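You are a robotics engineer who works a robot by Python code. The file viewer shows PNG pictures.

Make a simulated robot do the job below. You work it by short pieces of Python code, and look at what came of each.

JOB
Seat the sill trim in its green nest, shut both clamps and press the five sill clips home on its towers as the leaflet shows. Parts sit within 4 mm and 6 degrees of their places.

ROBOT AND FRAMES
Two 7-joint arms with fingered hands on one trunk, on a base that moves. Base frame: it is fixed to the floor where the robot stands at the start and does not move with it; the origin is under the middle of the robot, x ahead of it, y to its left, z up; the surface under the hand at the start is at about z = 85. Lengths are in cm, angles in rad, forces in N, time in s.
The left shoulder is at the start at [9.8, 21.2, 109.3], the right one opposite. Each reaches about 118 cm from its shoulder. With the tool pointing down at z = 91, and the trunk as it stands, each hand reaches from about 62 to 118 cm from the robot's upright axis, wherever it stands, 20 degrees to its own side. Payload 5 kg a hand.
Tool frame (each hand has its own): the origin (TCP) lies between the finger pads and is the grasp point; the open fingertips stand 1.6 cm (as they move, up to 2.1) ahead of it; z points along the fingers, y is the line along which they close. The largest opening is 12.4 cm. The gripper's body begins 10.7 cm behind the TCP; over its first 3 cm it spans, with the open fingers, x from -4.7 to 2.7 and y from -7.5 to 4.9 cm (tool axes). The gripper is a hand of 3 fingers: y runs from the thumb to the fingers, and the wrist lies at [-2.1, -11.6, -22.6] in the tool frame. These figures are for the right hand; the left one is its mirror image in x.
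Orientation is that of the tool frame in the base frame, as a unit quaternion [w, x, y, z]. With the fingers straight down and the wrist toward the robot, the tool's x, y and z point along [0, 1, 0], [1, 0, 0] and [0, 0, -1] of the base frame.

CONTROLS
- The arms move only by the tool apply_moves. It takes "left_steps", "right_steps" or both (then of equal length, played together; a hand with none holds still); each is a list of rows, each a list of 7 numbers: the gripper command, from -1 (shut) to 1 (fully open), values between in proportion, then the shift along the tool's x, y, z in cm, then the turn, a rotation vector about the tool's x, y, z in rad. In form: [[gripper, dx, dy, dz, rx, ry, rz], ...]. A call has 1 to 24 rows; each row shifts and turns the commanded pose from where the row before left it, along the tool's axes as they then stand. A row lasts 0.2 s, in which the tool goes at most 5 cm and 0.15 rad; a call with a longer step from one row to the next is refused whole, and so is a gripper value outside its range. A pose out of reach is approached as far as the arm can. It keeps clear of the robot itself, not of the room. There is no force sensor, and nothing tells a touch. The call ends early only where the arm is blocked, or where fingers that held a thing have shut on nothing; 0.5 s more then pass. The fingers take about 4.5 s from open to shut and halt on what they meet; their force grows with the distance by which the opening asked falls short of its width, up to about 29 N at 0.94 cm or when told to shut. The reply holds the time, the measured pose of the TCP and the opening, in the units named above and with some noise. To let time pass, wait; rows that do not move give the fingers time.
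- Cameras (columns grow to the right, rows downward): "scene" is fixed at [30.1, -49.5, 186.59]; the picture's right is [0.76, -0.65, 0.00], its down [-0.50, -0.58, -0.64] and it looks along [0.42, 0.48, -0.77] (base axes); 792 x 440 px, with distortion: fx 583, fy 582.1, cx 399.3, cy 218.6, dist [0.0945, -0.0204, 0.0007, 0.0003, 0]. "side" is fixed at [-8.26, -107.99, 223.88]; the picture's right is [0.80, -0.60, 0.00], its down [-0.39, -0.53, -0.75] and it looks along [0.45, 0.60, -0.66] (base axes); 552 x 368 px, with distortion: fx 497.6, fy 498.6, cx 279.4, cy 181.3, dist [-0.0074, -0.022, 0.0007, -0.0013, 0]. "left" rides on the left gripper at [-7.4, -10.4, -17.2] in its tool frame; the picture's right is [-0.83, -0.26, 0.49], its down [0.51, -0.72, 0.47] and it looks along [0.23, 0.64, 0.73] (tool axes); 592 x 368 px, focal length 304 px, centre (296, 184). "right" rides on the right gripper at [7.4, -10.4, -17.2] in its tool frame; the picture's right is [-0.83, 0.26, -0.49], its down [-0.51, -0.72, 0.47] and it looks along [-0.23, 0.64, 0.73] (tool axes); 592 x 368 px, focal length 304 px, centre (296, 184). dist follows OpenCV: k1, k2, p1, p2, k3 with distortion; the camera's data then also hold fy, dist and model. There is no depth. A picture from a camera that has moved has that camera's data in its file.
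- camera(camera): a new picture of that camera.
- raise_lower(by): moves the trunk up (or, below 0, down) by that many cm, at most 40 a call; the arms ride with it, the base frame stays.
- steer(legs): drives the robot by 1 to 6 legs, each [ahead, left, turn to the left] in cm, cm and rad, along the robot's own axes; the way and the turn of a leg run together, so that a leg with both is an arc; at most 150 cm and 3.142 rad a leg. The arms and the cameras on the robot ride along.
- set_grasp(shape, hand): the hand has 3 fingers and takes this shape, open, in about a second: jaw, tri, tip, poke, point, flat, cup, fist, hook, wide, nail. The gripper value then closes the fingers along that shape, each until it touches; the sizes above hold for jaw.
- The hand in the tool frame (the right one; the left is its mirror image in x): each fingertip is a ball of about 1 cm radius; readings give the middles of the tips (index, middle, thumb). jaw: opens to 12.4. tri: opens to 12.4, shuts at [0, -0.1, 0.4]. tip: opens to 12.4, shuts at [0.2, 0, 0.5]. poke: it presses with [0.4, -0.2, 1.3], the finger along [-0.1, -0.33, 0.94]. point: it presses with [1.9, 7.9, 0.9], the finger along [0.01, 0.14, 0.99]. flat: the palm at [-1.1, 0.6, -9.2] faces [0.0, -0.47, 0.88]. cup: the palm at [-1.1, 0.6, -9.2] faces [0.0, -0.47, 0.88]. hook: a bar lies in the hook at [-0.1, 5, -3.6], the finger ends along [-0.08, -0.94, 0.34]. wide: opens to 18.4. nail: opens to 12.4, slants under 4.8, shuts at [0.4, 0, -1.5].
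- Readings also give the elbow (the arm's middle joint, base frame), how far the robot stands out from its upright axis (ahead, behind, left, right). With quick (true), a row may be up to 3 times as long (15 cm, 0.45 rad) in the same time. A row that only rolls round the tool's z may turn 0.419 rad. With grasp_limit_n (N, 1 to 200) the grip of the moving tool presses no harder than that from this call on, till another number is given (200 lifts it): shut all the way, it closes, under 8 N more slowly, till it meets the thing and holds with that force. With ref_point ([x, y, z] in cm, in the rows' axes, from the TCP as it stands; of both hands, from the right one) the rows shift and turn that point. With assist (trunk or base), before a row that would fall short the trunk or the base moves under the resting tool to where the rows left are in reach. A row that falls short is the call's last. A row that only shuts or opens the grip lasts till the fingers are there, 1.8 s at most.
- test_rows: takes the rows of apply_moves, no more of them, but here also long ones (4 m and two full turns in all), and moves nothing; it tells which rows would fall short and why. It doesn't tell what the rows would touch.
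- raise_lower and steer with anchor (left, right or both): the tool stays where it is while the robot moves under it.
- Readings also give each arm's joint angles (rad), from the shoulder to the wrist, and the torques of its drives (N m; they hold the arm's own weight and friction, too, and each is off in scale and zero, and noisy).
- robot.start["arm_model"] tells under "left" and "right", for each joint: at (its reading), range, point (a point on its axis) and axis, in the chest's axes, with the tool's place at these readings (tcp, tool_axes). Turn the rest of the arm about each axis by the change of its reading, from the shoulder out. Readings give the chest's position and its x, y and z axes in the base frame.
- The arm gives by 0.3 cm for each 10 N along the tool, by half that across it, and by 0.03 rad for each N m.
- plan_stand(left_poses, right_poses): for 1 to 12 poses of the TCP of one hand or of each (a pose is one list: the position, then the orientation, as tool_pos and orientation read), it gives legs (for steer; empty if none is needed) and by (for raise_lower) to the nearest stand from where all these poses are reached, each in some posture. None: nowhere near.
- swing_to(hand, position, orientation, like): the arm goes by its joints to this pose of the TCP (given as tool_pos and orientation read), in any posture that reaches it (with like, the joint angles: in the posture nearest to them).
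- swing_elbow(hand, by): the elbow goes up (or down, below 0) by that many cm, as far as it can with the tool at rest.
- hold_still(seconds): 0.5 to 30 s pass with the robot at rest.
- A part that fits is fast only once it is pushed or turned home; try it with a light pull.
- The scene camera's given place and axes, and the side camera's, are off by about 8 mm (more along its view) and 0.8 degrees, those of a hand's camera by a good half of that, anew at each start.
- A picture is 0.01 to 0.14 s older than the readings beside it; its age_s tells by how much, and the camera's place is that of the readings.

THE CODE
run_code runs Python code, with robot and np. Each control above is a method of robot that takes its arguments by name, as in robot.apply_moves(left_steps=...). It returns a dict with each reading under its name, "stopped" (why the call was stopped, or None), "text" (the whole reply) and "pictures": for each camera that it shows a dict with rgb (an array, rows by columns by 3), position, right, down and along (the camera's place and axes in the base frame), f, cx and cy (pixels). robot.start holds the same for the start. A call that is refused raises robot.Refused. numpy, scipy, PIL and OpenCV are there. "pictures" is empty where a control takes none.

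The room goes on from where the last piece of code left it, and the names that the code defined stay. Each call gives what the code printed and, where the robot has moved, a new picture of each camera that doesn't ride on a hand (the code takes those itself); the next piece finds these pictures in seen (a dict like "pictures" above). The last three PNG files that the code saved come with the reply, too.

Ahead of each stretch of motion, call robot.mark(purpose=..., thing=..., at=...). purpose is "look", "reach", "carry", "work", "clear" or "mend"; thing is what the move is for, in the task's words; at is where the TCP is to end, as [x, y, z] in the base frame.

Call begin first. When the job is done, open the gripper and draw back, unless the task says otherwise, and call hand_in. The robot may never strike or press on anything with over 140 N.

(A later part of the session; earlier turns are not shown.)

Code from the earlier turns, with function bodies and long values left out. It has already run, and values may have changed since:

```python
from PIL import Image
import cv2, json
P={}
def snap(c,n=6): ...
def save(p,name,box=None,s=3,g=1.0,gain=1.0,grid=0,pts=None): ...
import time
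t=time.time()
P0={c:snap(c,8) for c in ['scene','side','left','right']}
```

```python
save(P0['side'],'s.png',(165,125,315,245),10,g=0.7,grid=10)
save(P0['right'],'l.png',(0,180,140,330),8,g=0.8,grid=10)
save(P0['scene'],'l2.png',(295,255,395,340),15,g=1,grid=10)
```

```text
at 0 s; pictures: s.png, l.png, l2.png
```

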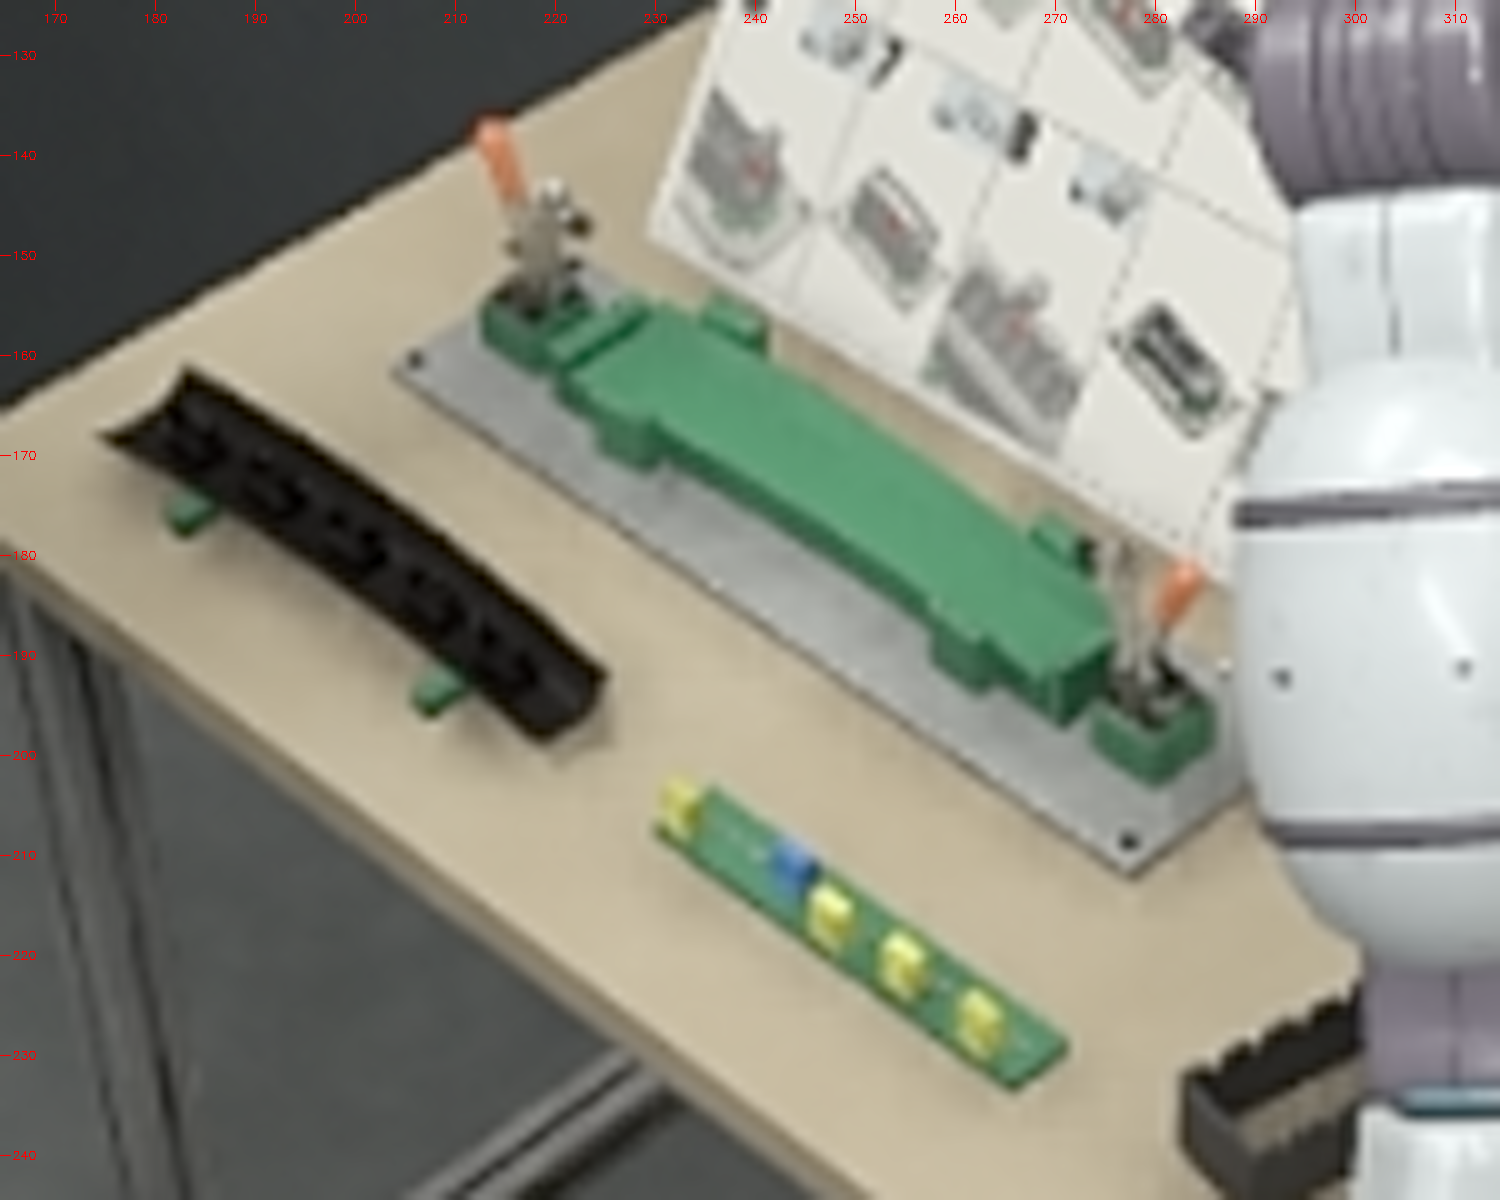

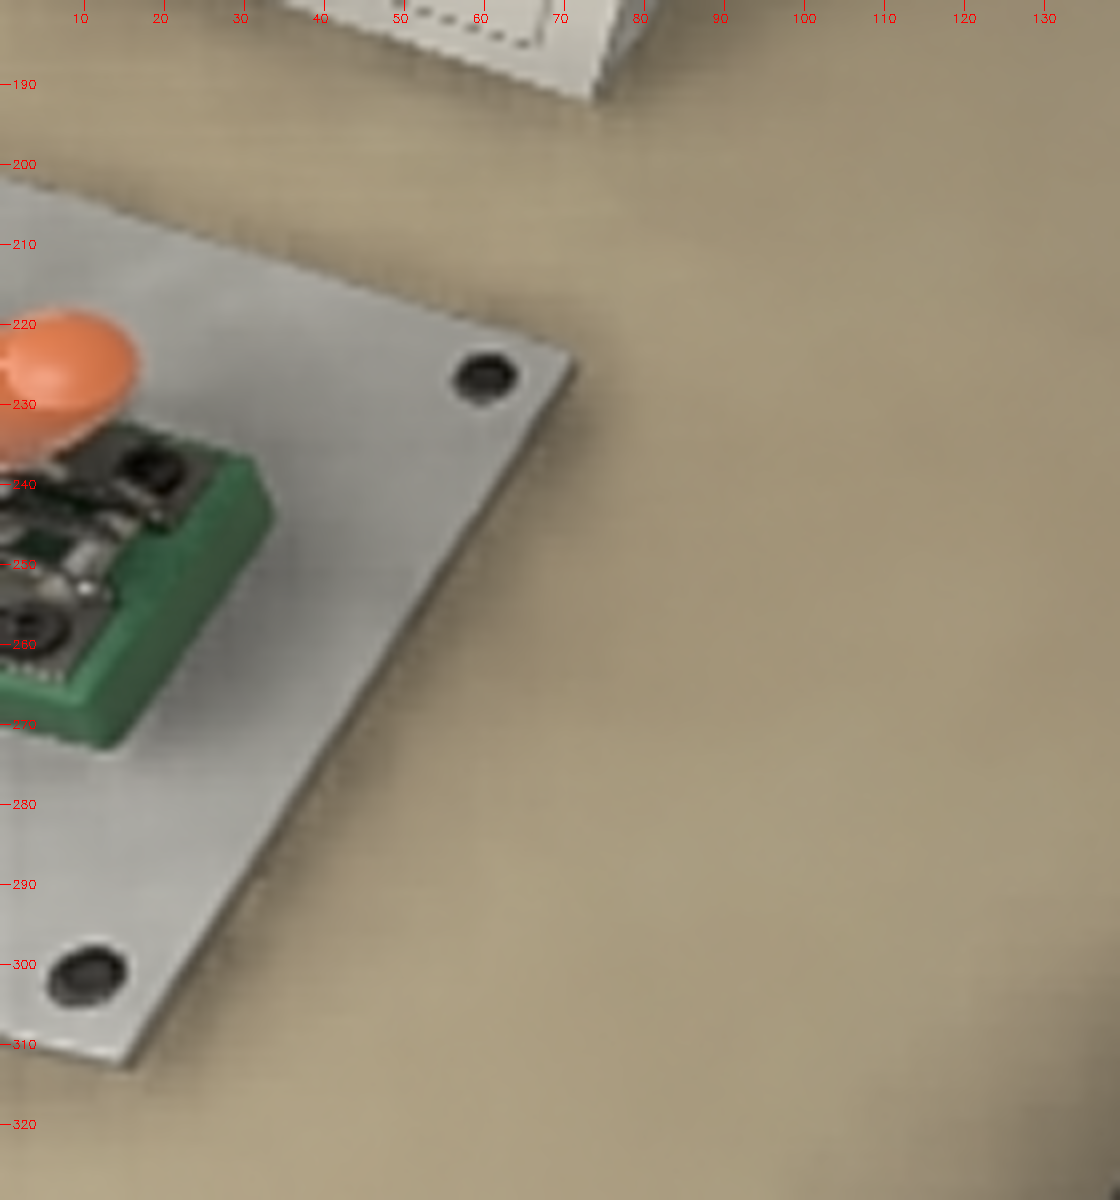

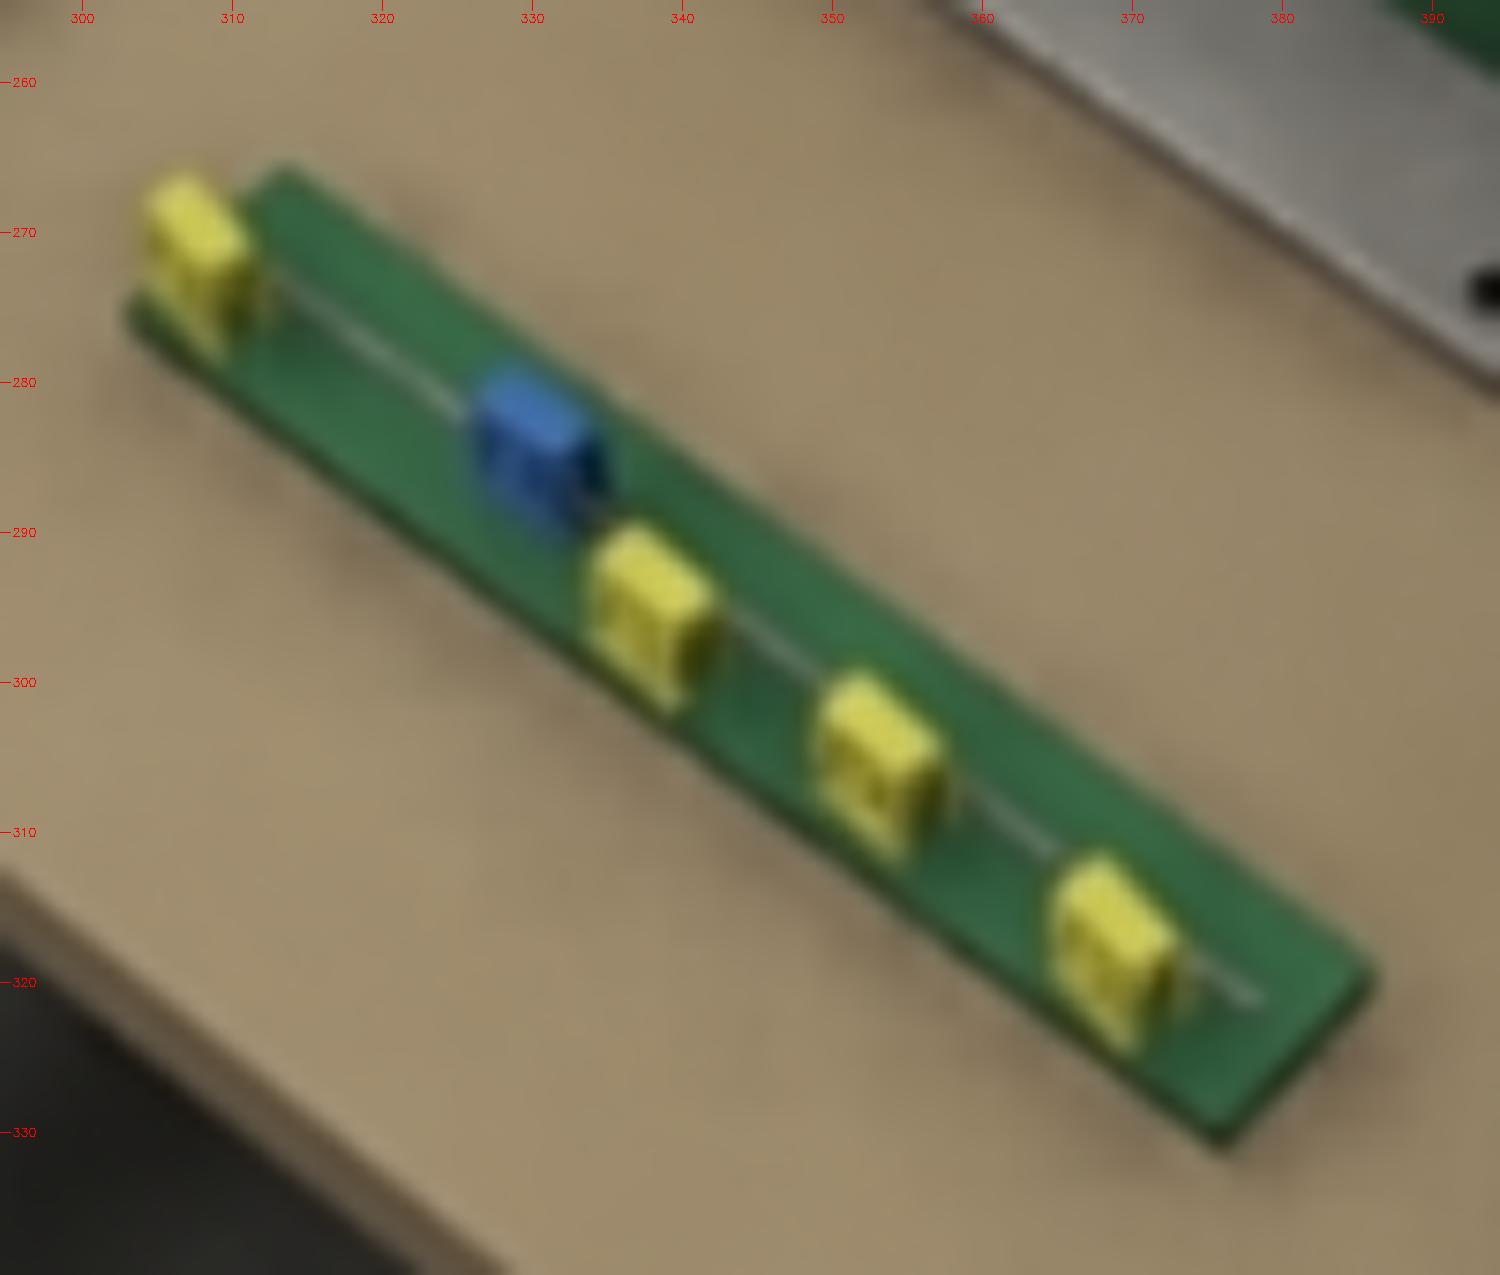

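```python
from scipy.spatial.transform import Rotation as Rot, Slerp
from scipy.optimize import least_squares
np.set_printoptions(precision=2,suppress=True,linewidth=160)
CAL={c:np.zeros(6) for c in ['scene','side','left','right']}  # in camera frame: dt(cm), drot
for c in P0: P0[c]['cam']=c
_snap=snap
def snap(c,n=5):
    p=_snap(c,n); p['cam']=c; return p
def campose(p,cal=None):
    cal=CAL[p['cam']] if cal is None else cal
    if 'R0' not in p:
        R=np.stack([p['right'],p['down'],p['along']],1); U,_,Vt=np.linalg.svd(R); p['R0']=U@Vt
    R=p['R0']
    return R@Rot.from_rotvec(cal[3:]).as_matrix(), p['position']+R@cal[:3]
def proj(p,X,cal=None):
    R,t=campose(p,cal); Y=(np.atleast_2d(X)-t)@R
    x=Y[:,0]/Y[:,2]; y=Y[:,1]/Y[:,2]
    if 'dist' in p:
        k1,k2,p1,p2,k3=p['dist']; r2=x*x+y*y; d=1+k1*r2+k2*r2**2
        x,y=x*d+2*p1*x*y+p2*(r2+2*x*x), y*d+p1*(r2+2*y*y)+2*p2*x*y
    o=np.stack([p['f']*x+p['cx']-.5,p.get('fy',p['f'])*y+p['cy']-.5],1)
    return o[0] if np.ndim(X)==1 else o
def ray(p,uv):
    R,t=campose(p)
    K=np.array([[p['f'],0,p['cx']-.5],[0,p.get('fy',p['f']),p['cy']-.5],[0,0,1]])
    x=cv2.undistortPoints(np.array([[uv]],float),K,np.array(p.get('dist',np.zeros(5))))[0,0]
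    d=R@np.array([x[0],x[1],1]); return t,d/np.linalg.norm(d)
def onz(p,uv,z,ax=2):
    t,d=ray(p,uv); return t+d*(z-t[ax])/d[ax]
def tri(l):
    A=np.zeros((3,3));b=np.zeros(3)
    for p,uv in l:
        t,d=ray(p,uv);M=np.eye(3)-np.outer(d,d);A+=M;b+=M@t
    return np.linalg.solve(A,b)
V={'sc0':P0['scene'],'sd0':P0['side'],'l0':P0['left'],'r0':P0['right']}
OBS={}
def add(view,crop,d):
    x0,y0,s=crop
    for k,(x,y) in d.items(): OBS.setdefault(k,{})[view]=np.array([x0+x/s-.5,y0+y/s-.5])
add('sc0',(180,120,6),dict(A=(439,343),C=(1287,926),D=(1452,761),tLF=(174,368),tLN=(72,464),tRF=(677,750),tRN=(601,841),hL=(503,102),hR=(1347,637),pA=(410,351),pC=(1291,964),pD=(1485,767),padL=(608,206),lfL=(692,177),lfR=(1519,669),bLn=(575,357),bRn=(1309,852),g1b=(706,476),g2b=(1100,741),e1=(608,323),e2=(681,277),g1a=(654,394),g1c=(691,411)))
add('sd0',(165,125,10),dict(A=(416,359),C=(1129,841),tLF=(187,366),tLN=(98,436),tRF=(610,675),tRN=(543,746),hL=(491,133),hR=(1186,577),pA=(390,369),pC=(1133,876),padL=(579,223),lfL=(646,237),bRn=(1155,787)))
add('l0',(360,110,6),dict(tLF=(86,902),tLN=(247,1117),tRF=(1261,69)))
add('l0',(325,0,6),dict(A=(301,1191),B=(113,976),hL=(88,820),pA=(301,1241),padL=(311,716),lfL=(50,905),bLn=(390,998),g1b=(695,815),g2b=(1408,256),e1=(404,873),e2=(332,807),g1a=(591,798),g1c=(646,746),g2a=(1315,210),g2c=(1386,159),g3a=(1079,95),g3c=(1146,49),g4a=(394,640),g4c=(444,594)))
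add('r0',(0,180,8),dict(C=(87,975),D=(485,378),pC=(126,1062),pD=(573,357),lfR=(594,100),bRn=(112,750),hR=(78,362)))
def BA(verbose=True):
    names=[k for k in OBS if len(OBS[k])>1]
    cams=list(CAL)
    X0=np.array([tri([(V[v],uv) for v,uv in OBS[k].items()]) for k in names])
    byv={v:[(i,OBS[k][v]) for i,k in enumerate(names) if v in OBS[k]] for v in V}
    def f(x):
        cal={c:x[6*i:6*i+6] for i,c in enumerate(cams)};X=x[24:].reshape(-1,3);r=[]
        for v,l in byv.items():
            if l: r.append(((proj(V[v],X[[i for i,_ in l]],cal[V[v]['cam']])-np.array([u for _,u in l]))/0.5).ravel())
        for c in cams:
            k=1 if c in('scene','side') else .55
            r.append(cal[c]/(k*np.array([.6,.6,1,.009,.009,.009])))
        return np.concatenate(r)
    s=least_squares(f,np.r_[np.concatenate([CAL[c] for c in cams]),X0.ravel()],loss='soft_l1',f_scale=2,x_scale='jac')
    cov=np.linalg.inv(s.jac.T@s.jac); sd=np.sqrt(np.diag(cov))
    for i,c in enumerate(cams): CAL[c]=s.x[6*i:6*i+6]; print(c,CAL[c][:3],np.degrees(CAL[c][3:]),'sd',sd[6*i:6*i+3],np.degrees(sd[6*i+3:6*i+6]))
    X=dict(zip(names,s.x[24:].reshape(-1,3)))
    if verbose:
        for i,k in enumerate(names): print(k,X[k],sd[24+3*i:27+3*i],{v:round(float(np.linalg.norm(proj(V[v],X[k])-uv)),1) for v,uv in OBS[k].items()})
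    return X
X=BA()
```

```text
scene [ 0.06 -0.03  0.67] [ 0.01 -0.02 -0.01] sd [0.49 0.48 0.57] [0.25 0.24 0.25]
side [ 0.2   0.17 -0.45] [-0.32  0.07  0.19] sd [0.56 0.57 0.9 ] [0.18 0.18 0.32]
left [-0.04 -0.07  0.15] [0.08 0.01 0.08] sd [0.3  0.3  0.47] [0.27 0.26 0.22]
right [-0.07  0.06 -0.41] [ 0.07  0.05 -0.14] sd [0.31 0.29 0.45] [0.27 0.26 0.27]
A [66.64 45.07 86.82] [0.42 0.4  0.61] {'sc0': 0.1, 'sd0': 0.1, 'l0': 0.0}
C [74.13  3.05 86.11] [0.41 0.4  0.8 ] {'sc0': 0.3, 'sd0': 0.2, 'r0': 0.1}
D [83.3   4.6  85.94] [0.55 0.5  1.09] {'sc0': 0.1, 'r0': 0.1}
tLF [57.81 48.95 88.32] [0.39 0.41 0.62] {'sc0': 0.2, 'sd0': 0.2, 'l0': 0.1}
tLN [52.85 48.09 87.29] [0.37 0.41 0.62] {'sc0': 0.1, 'sd0': 0.2, 'l0': 0.0}
tRF [61.94 21.44 88.3 ] [0.37 0.35 0.55] {'sc0': 0.3, 'sd0': 0.2, 'l0': 0.2}
tRN [58.06 20.63 87.18] [0.48 0.84 1.17] {'sc0': 0.1, 'sd0': 0.2}
hL [71.36 44.63 96.95] [0.42 0.38 0.53] {'sc0': 0.2, 'sd0': 0.4, 'l0': 0.1}
hR [78.61  4.97 96.37] [0.46 0.48 0.87] {'sc0': 0.4, 'sd0': 0.6, 'r0': 0.2}
pA [65.64 45.69 86.48] [0.41 0.41 0.61] {'sc0': 0.3, 'sd0': 0.3, 'l0': 0.1}
pC [73.45  2.07 85.5 ] [0.4  0.39 0.78] {'sc0': 0.3, 'sd0': 0.2, 'r0': 0.2}
pD [84.39  4.04 85.21] [0.57 0.49 1.11] {'sc0': 0.0, 'r0': 0.0}
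padL [72.16 39.31 95.11] [0.41 0.37 0.54] {'sc0': 0.4, 'sd0': 0.3, 'l0': 0.1}
lfL [79.87 47.29 86.04] [0.48 0.44 0.63] {'sc0': 0.3, 'sd0': 0.2, 'l0': 0.3}
lfR [88.45  6.65 85.04] [0.72 0.62 1.34] {'sc0': 0.1, 'r0': 0.1}
bLn [70.1  40.79 87.08] [0.42 0.39 0.6 ] {'sc0': 0.1, 'l0': 0.0}
bRn [76.61  4.72 86.38] [0.43 0.43 0.85] {'sc0': 0.1, 'sd0': 0.1, 'r0': 0.0}
g1b [70.42 32.5  86.89] [0.41 0.37 0.58] {'sc0': 0.3, 'l0': 0.2}
g2b [73.88 12.94 86.91] [0.41 0.34 0.58] {'sc0': 0.0, 'l0': 0.0}
e1 [71.05 39.07 89.86] [0.42 0.38 0.58] {'sc0': 0.5, 'l0': 0.3}
e2 [74.51 39.51 89.46] [0.44 0.39 0.58] {'sc0': 0.4, 'l0': 0.3}
g1a [70.16 34.74 89.88] [0.41 0.37 0.56] {'sc0': 0.0, 'l0': 0.0}
g1c [70.67 33.09 89.89] [0.41 0.36 0.56] {'sc0': 0.2, 'l0': 0.1}
at 0 s; pictures: none, as the robot has not moved
```

```python
save(P0['scene'],'s.png',(615,250,785,375),9,g=0.8)
save(P0['right'],'l.png',(195,90,335,255),8,g=0.8)
save(P0['scene'],'l2.png',(545,195,695,320),10,g=0.8)
```

```text
at 0 s; pictures: s.png, l.png, l2.png
```

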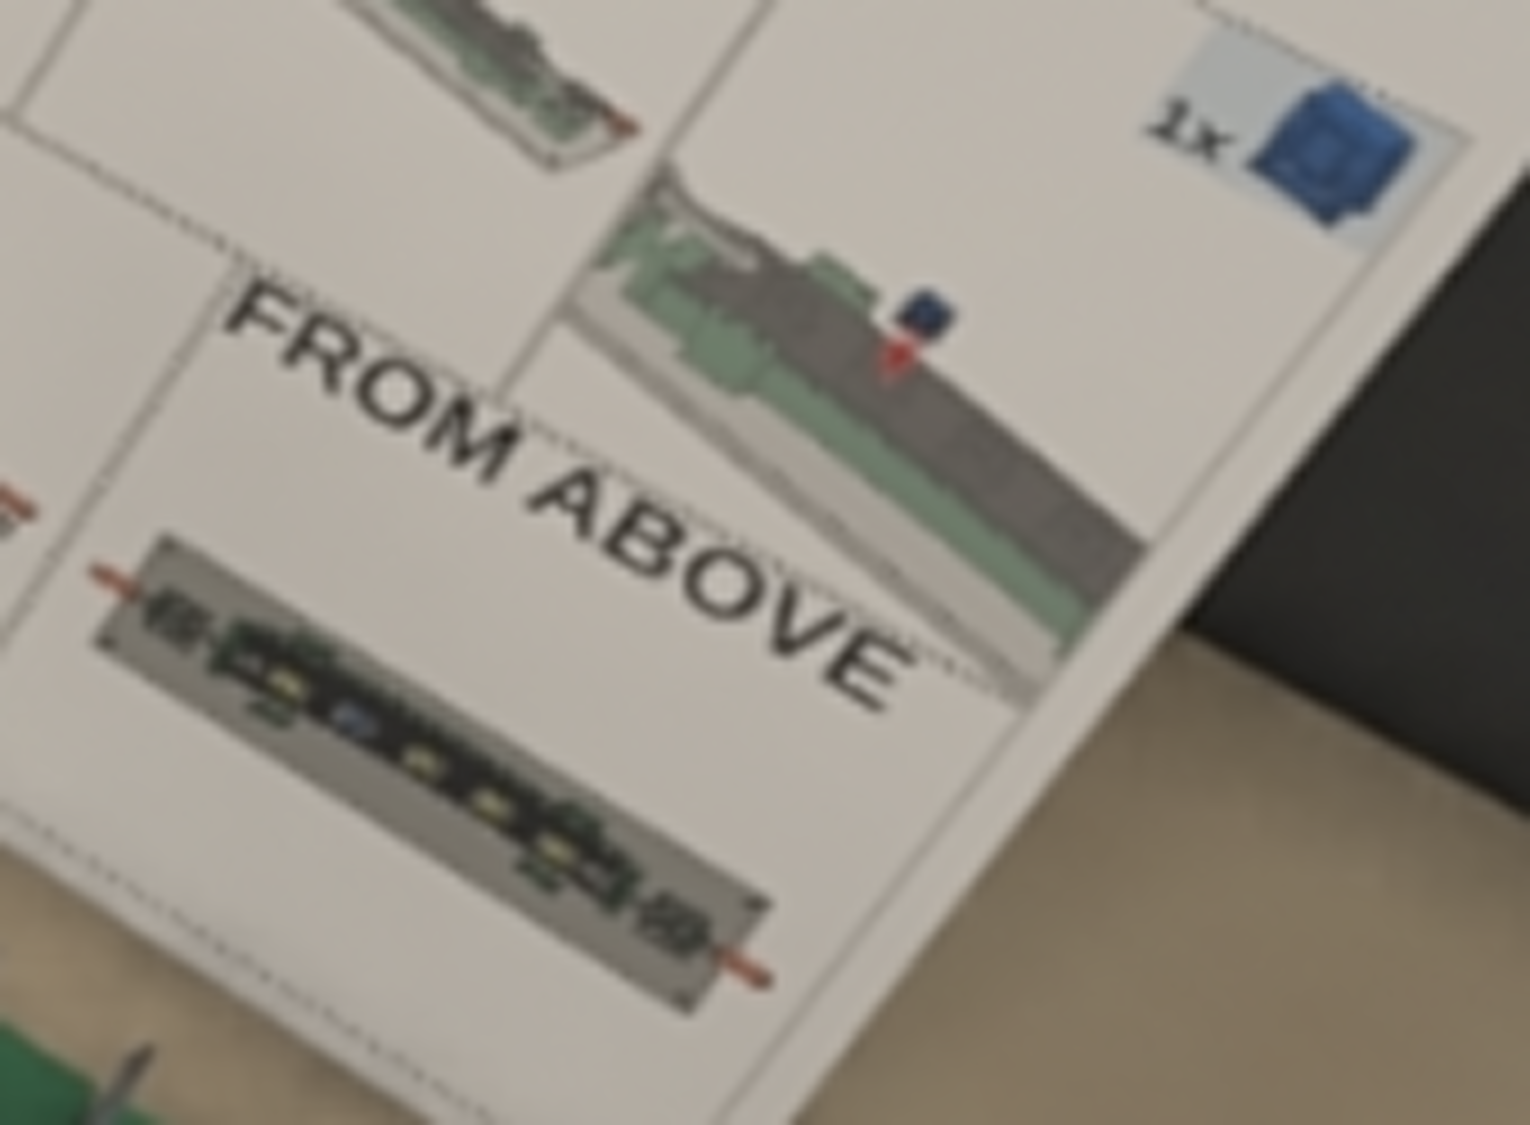

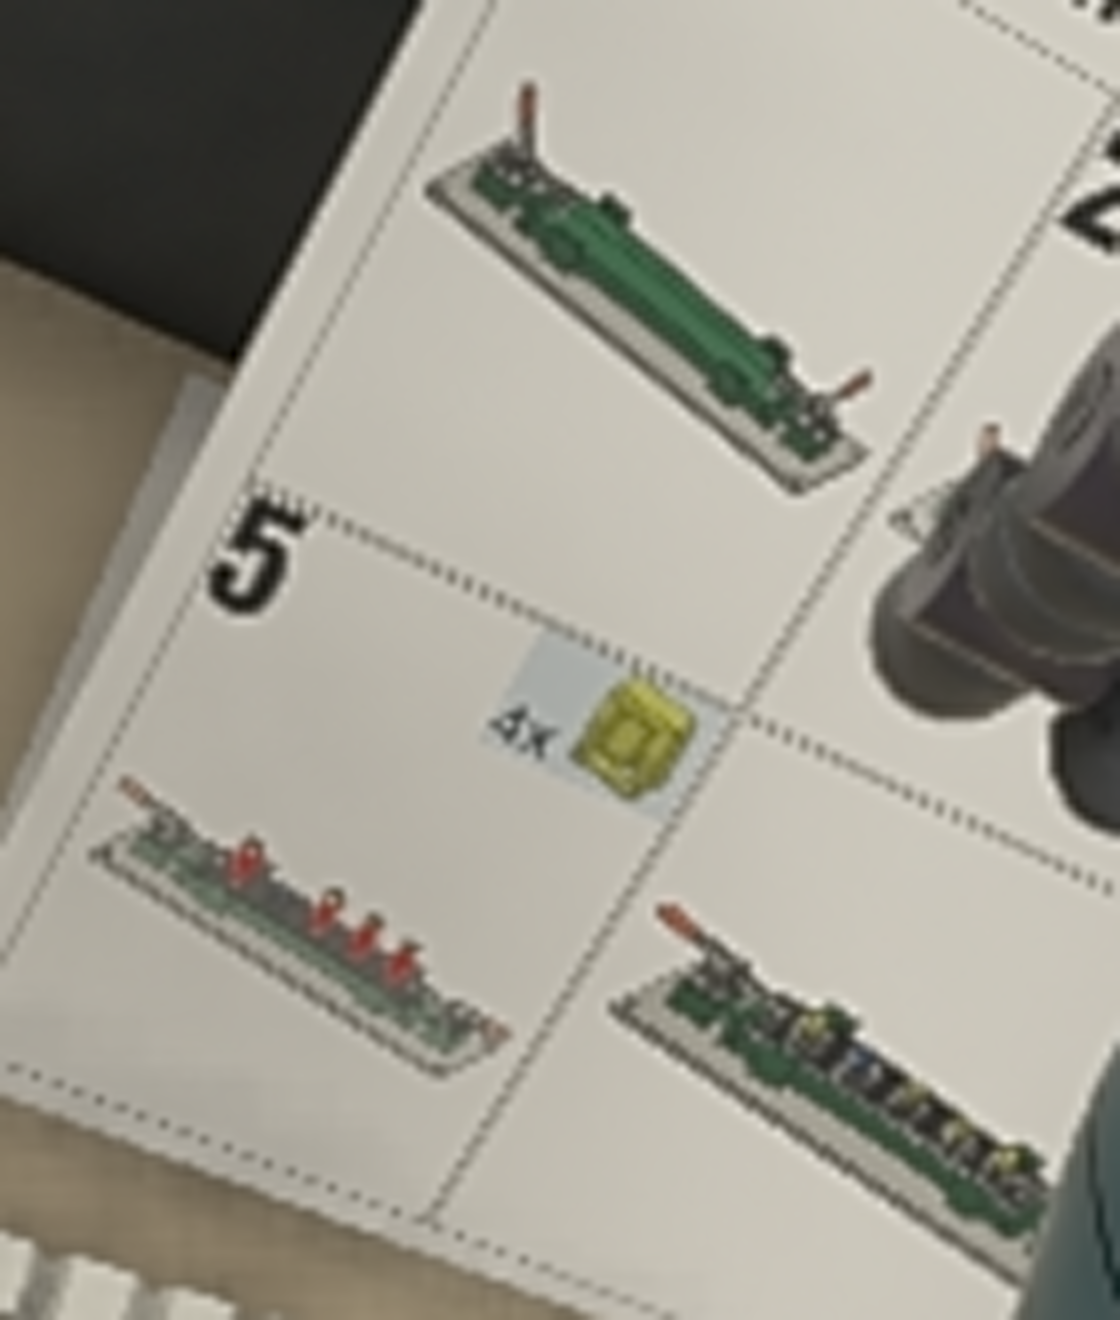

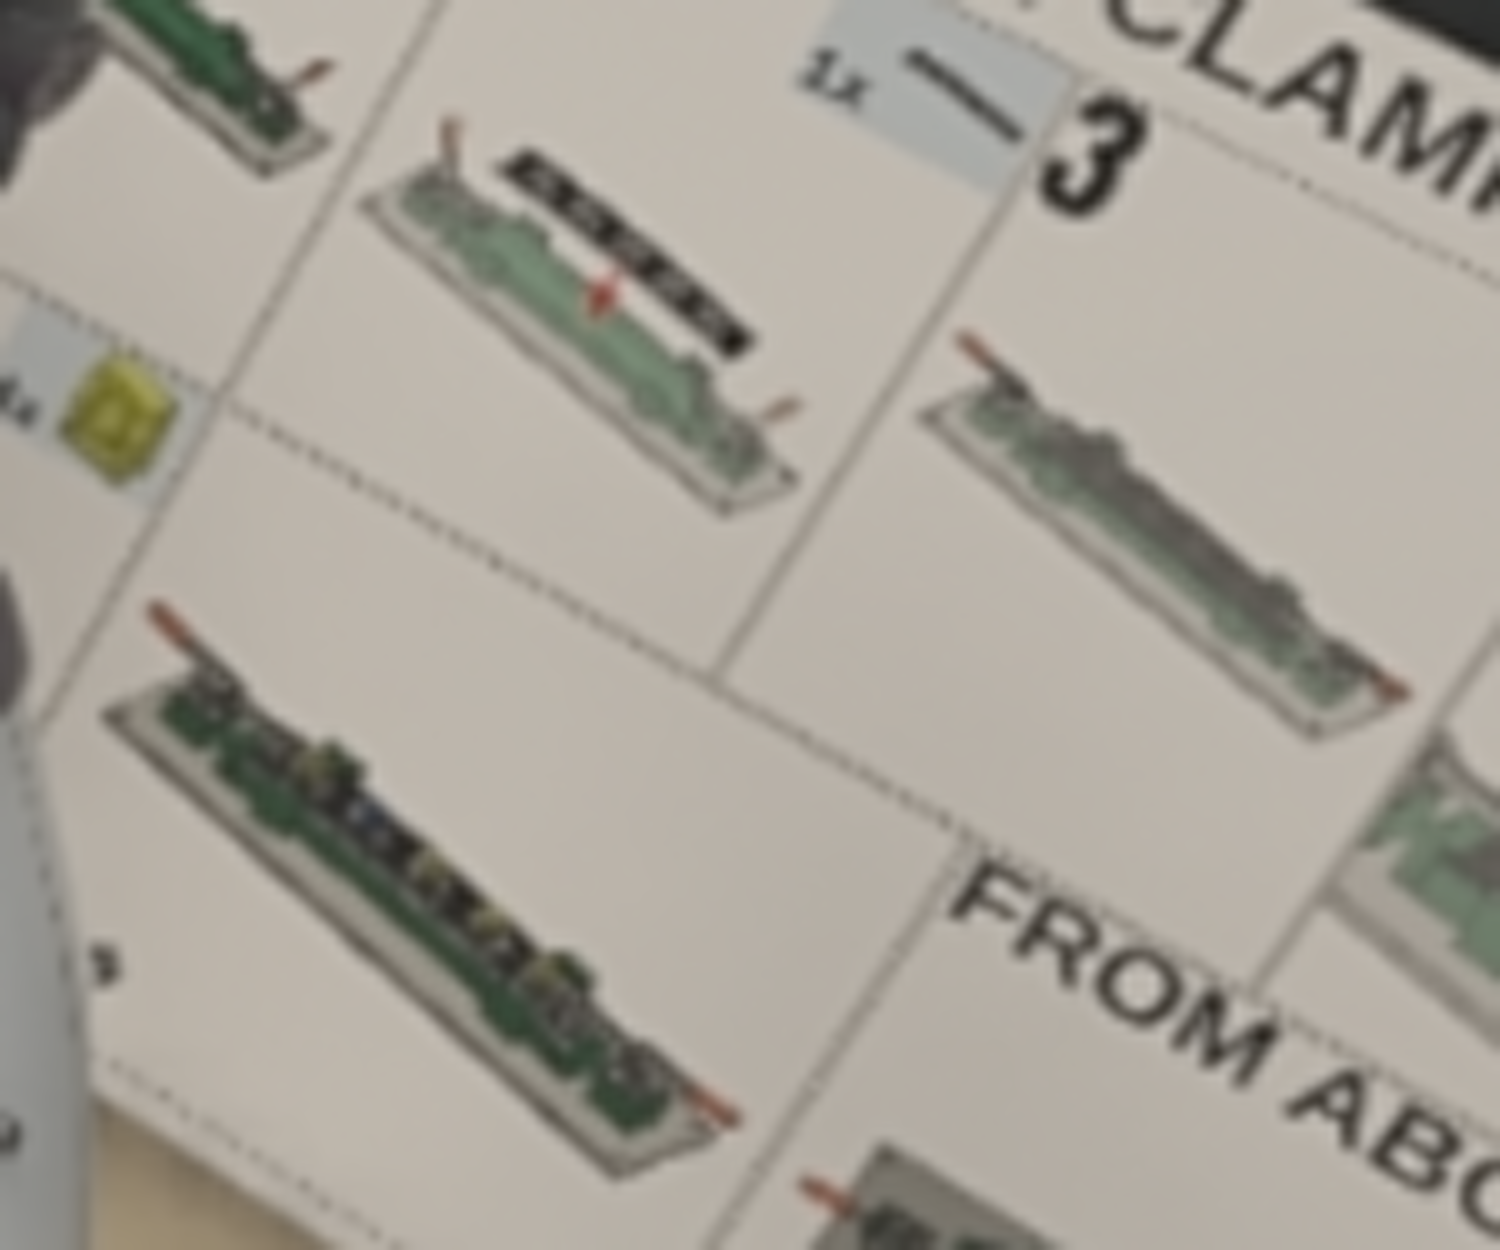

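```python
RD=np.array([[0,1,0],[1,0,0],[0,0,-1.]]).T
def Rz(a): return Rot.from_euler('z',a,degrees=True).as_matrix()
def Rx(a): return Rot.from_euler('x',a,degrees=True).as_matrix()
def Ry(a): return Rot.from_euler('y',a,degrees=True).as_matrix()
def ori(yaw,pitch=0,roll=0): return Rz(yaw)@Ry(pitch)@Rx(roll)@RD
def q2R(q): return Rot.from_quat([q[1],q[2],q[3],q[0]]).as_matrix()
def R2q(R):
    q=Rot.from_matrix(R).as_quat(); return [float(q[3]),float(q[0]),float(q[1]),float(q[2])]
last=robot.start
def pose(h,r=None):
    r=r or last; return np.array(r[h+'_tool_pos'],float),q2R(r[h+'_orientation'])
CMD={h:pose(h) for h in('left','right')}; G={'left':1.,'right':1.}
def mkrows(p,R,path):
    rows=[]
    for (p2,R2,g) in path:
        p2=np.array(p2,float)
        rows.append([float(g)]+[float(a) for a in R.T@(p2-p)]+[float(a) for a in Rot.from_matrix(R.T@R2).as_rotvec()]); p,R=p2,R2
    return rows
def seg(p,R,g,p2,R2,g2,step=3,rstep=.12,n=None):
    p2=np.array(p2,float); rv=Rot.from_matrix(R.T@R2).as_rotvec()
    n=n or max(1,int(np.ceil(np.linalg.norm(p2-p)/step)),int(np.ceil(np.linalg.norm(rv)/rstep)))
    return [(p+(p2-p)*i/n,R@Rot.from_rotvec(rv*i/n).as_matrix(),g2) for i in range(1,n+1)]
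def show(r,h):
    p,R=pose(h,r); print('t',r['time_s'],'stopped',r['stopped'],h,p,'err',p-CMD[h][0],'rot err',np.degrees(Rot.from_matrix(R@CMD[h][1].T).as_rotvec()),'gap',r[h+'_finger_gap'],'\n tips',r[h+'_fingertips'],'\n q',r[h+'_joint angles'],'tau',r[h+'_joint torques'],'elbow',r[h+'_elbow'],'chest',r['chest position'])
LOG=[]
def run(h,path,**kw):
    global last
    rows=mkrows(*CMD[h],path)
    r=robot.apply_moves(**{h+'_steps':rows},**kw); last=r
    CMD[h]=(np.array(path[-1][0],float),path[-1][1]); G[h]=path[-1][2]
    show(r,h); LOG.append((h,CMD[h],{k:v for k,v in r.items() if k!='pictures'}))
    if r['stopped']: print(r['text']); CMD[h]=pose(h,r)
    return r
def way(h,wps):
    p,R=CMD[h]; g=G[h]; path=[]
    for w in wps:
        p2=np.array(w.get('p',p),float);R2=w.get('R',R);g2=w.get('g',g)
        path+=seg(p,R,g,p2,R2,g2,w.get('step',3),w.get('rstep',.12),w.get('n')); p,R,g=p2,R2,g2
    return path
def go(h,*wps,**kw): return run(h,way(h,wps),**kw)
def test(h,*wps):
    path=way(h,[dict(w,n=1) for w in wps]); r=robot.test_rows(**{h+'_steps':mkrows(*CMD[h],path)}); print(r['text'])
def gv(gap): return gap/12.4*2-1
sc=V['sc0']
for uv in [(307.5,269),(329.8,281.5),(338,292),(353,301.7),(368.8,314.5)]: print(onz(sc,uv,87.8))
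Q=R2q(ori(10))
print(robot.plan_stand(left_poses=[[57.5,34.8,88]+Q,[75,24.8,90]+Q,[61,14,88]+Q,[63,-3,88]+Q,[77,15,92]+Q,[70.5,49,91]+Q],right_poses=[[79,3,93]+Q])['text'])
test('left',dict(p=[57.5,34.8,98],R=ori(8.5)),dict(p=[57.5,34.8,88]),dict(p=[75,24.8,99]),dict(p=[75,24.8,90]),dict(p=[71,46,97]),dict(p=[61,14,88]),dict(p=[63,-3,88]))
test('right',dict(p=[78,7,100],R=ori(10)),dict(p=[79.5,1,91]))
print(robot.camera(camera='left').keys())
```

```text
[60.84 14.54 87.8 ]
[62.45  9.12 87.8 ]
[62.21  6.06 87.8 ]
[63.08  2.36 87.8 ]
[63.62 -1.88 87.8 ]
legs: []
by: 0.0
left hand would fall short: row 7 (row 7: joint 2 at its end (1 is at the shoulder); short by 2.9 cm and 0.0 rad; another posture of the arm reaches the last pose; with assist the robot looks for a place from which the rows are in reach)
left fingertips at the last pose, as now bent (base frame): [[70.2, -2.9, 87.5], [69.8, -0.4, 87.5], [55.9, -4.1, 87.7]]
every row is in reach
right fingertips at the last pose, as now bent (base frame): [[86.4, 3.1, 90.7], [86.9, 0.7, 90.6], [72.5, -0.2, 90.9]]
dict_keys(['stopped', 'text', 'taken', 'pictures'])
at 0 s; pictures: scene, side
```

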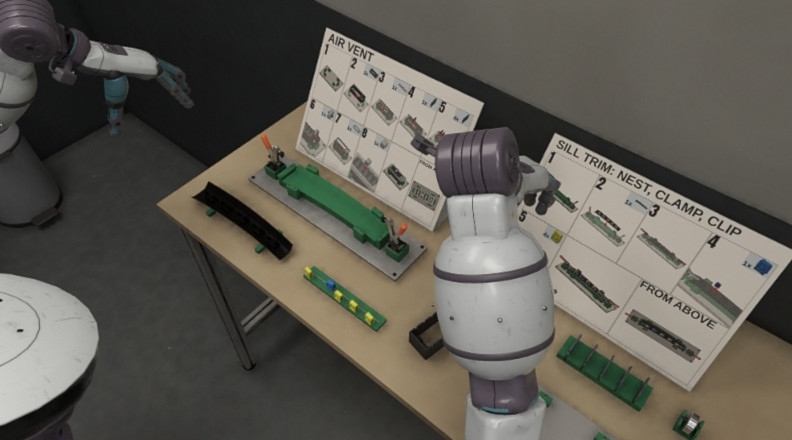

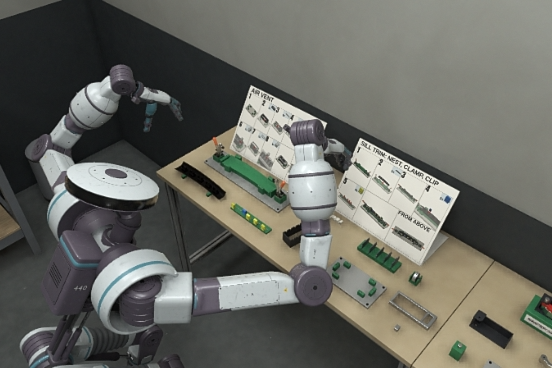

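```python
robot.mark(purpose='reach',thing='sill trim',at=[57.5,34.8,88])
r=go('left',dict(p=[57.0,36.5,100],R=ori(8.5),g=gv(8.5),step=3.5))
V['l1']=snap('left',6); V['l1']['rd']=r
save(V['l1'],'l.png',s=2.7,g=0.65,grid=20)
print(robot.camera(camera='left')['text'])
```

```text
t 2.1 stopped None left [ 57.24  36.45 100.08] err [ 0.24 -0.05  0.08] rot err [ 0.16  0.01 -0.22] gap 8.63 
 tips [[-0.75, 5.28, 0.44], [1.56, 5.21, 0.5], [-0.04, -5.28, 0.42]] 
 q [0.429, 1.719, 0.496, 2.377, 1.333, -1.332, 1.056] tau [15.74, 31.35, 16.54, -4.94, -0.81, 0.9, 0.01] elbow [14.64, 68.4, 116.9] chest [8.12, 0.02, 110.47]
taken
at 2 s; pictures: scene, side, l.png
```

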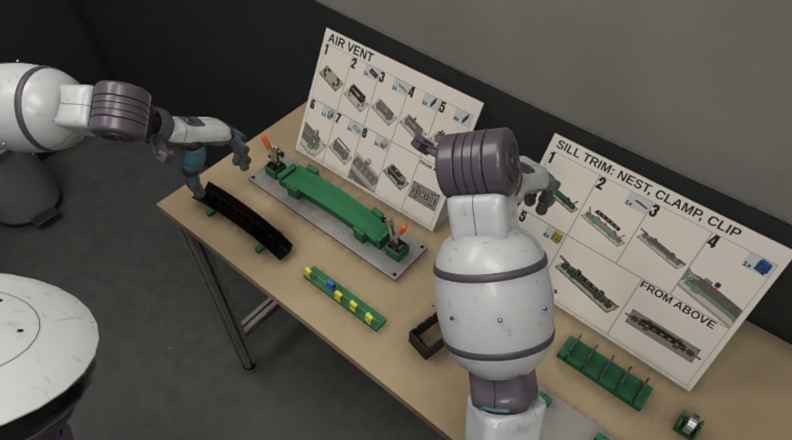

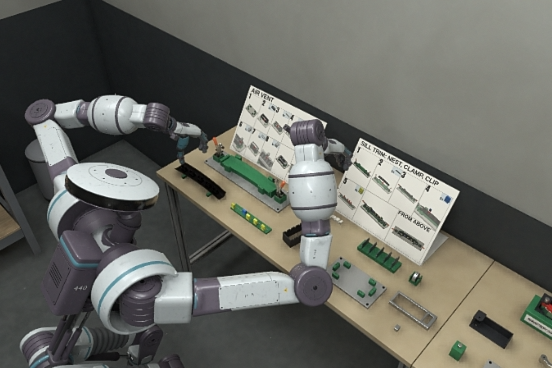

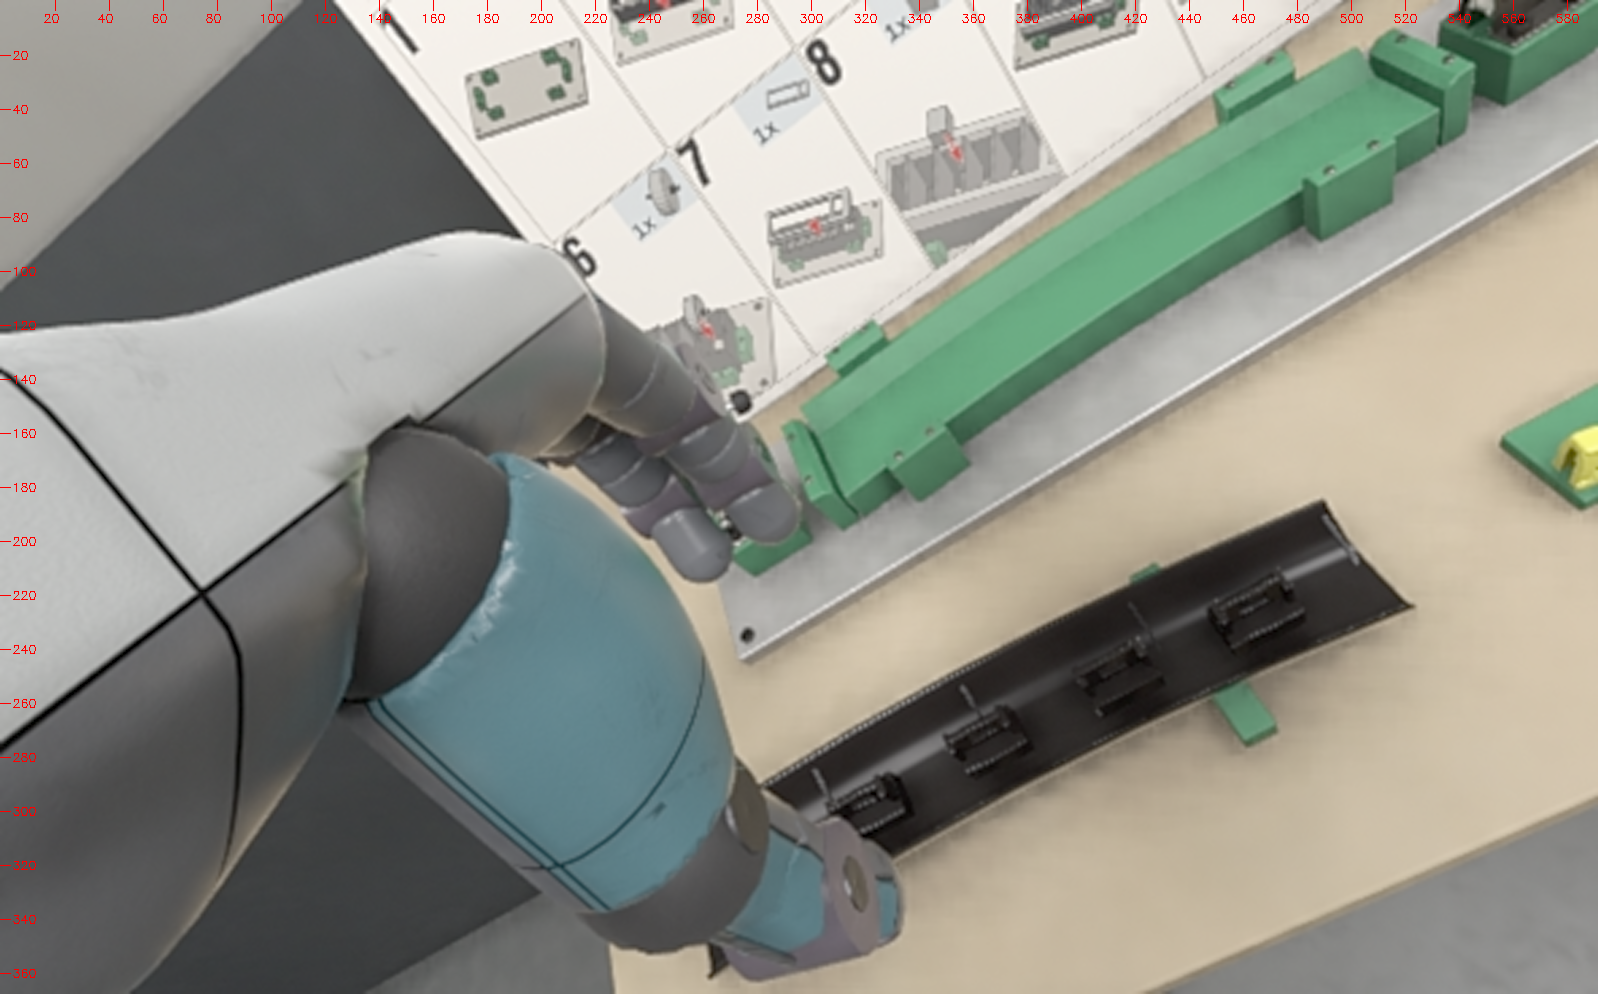

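```python
print(r['pictures'].keys())
ps=[robot.camera(camera='left')['pictures']['left'] for i in range(5)]
for p in ps: print(p['position'],np.round(p['along'],4).tolist())
save(V['l1'],'l.png',(420,0,592,120),9,g=0.8,grid=10)
save(V['l1'],'l2.png',(230,105,380,255),9,g=0.8,grid=10)
save(V['l1'],'l3.png',(330,175,535,310),8,g=0.5,gain=1.5,grid=10)
```

```text
dict_keys([])
[ 47.69  27.63 117.31] [0.5981, 0.3238, -0.7331]
[ 47.69  27.63 117.31] [0.5981, 0.3238, -0.7331]
[ 47.69  27.63 117.31] [0.5981, 0.3238, -0.7331]
[ 47.69  27.63 117.31] [0.5981, 0.3238, -0.7331]
[ 47.69  27.63 117.31] [0.5981, 0.3238, -0.7331]
at 2 s; pictures: l.png, l2.png, l3.png
```

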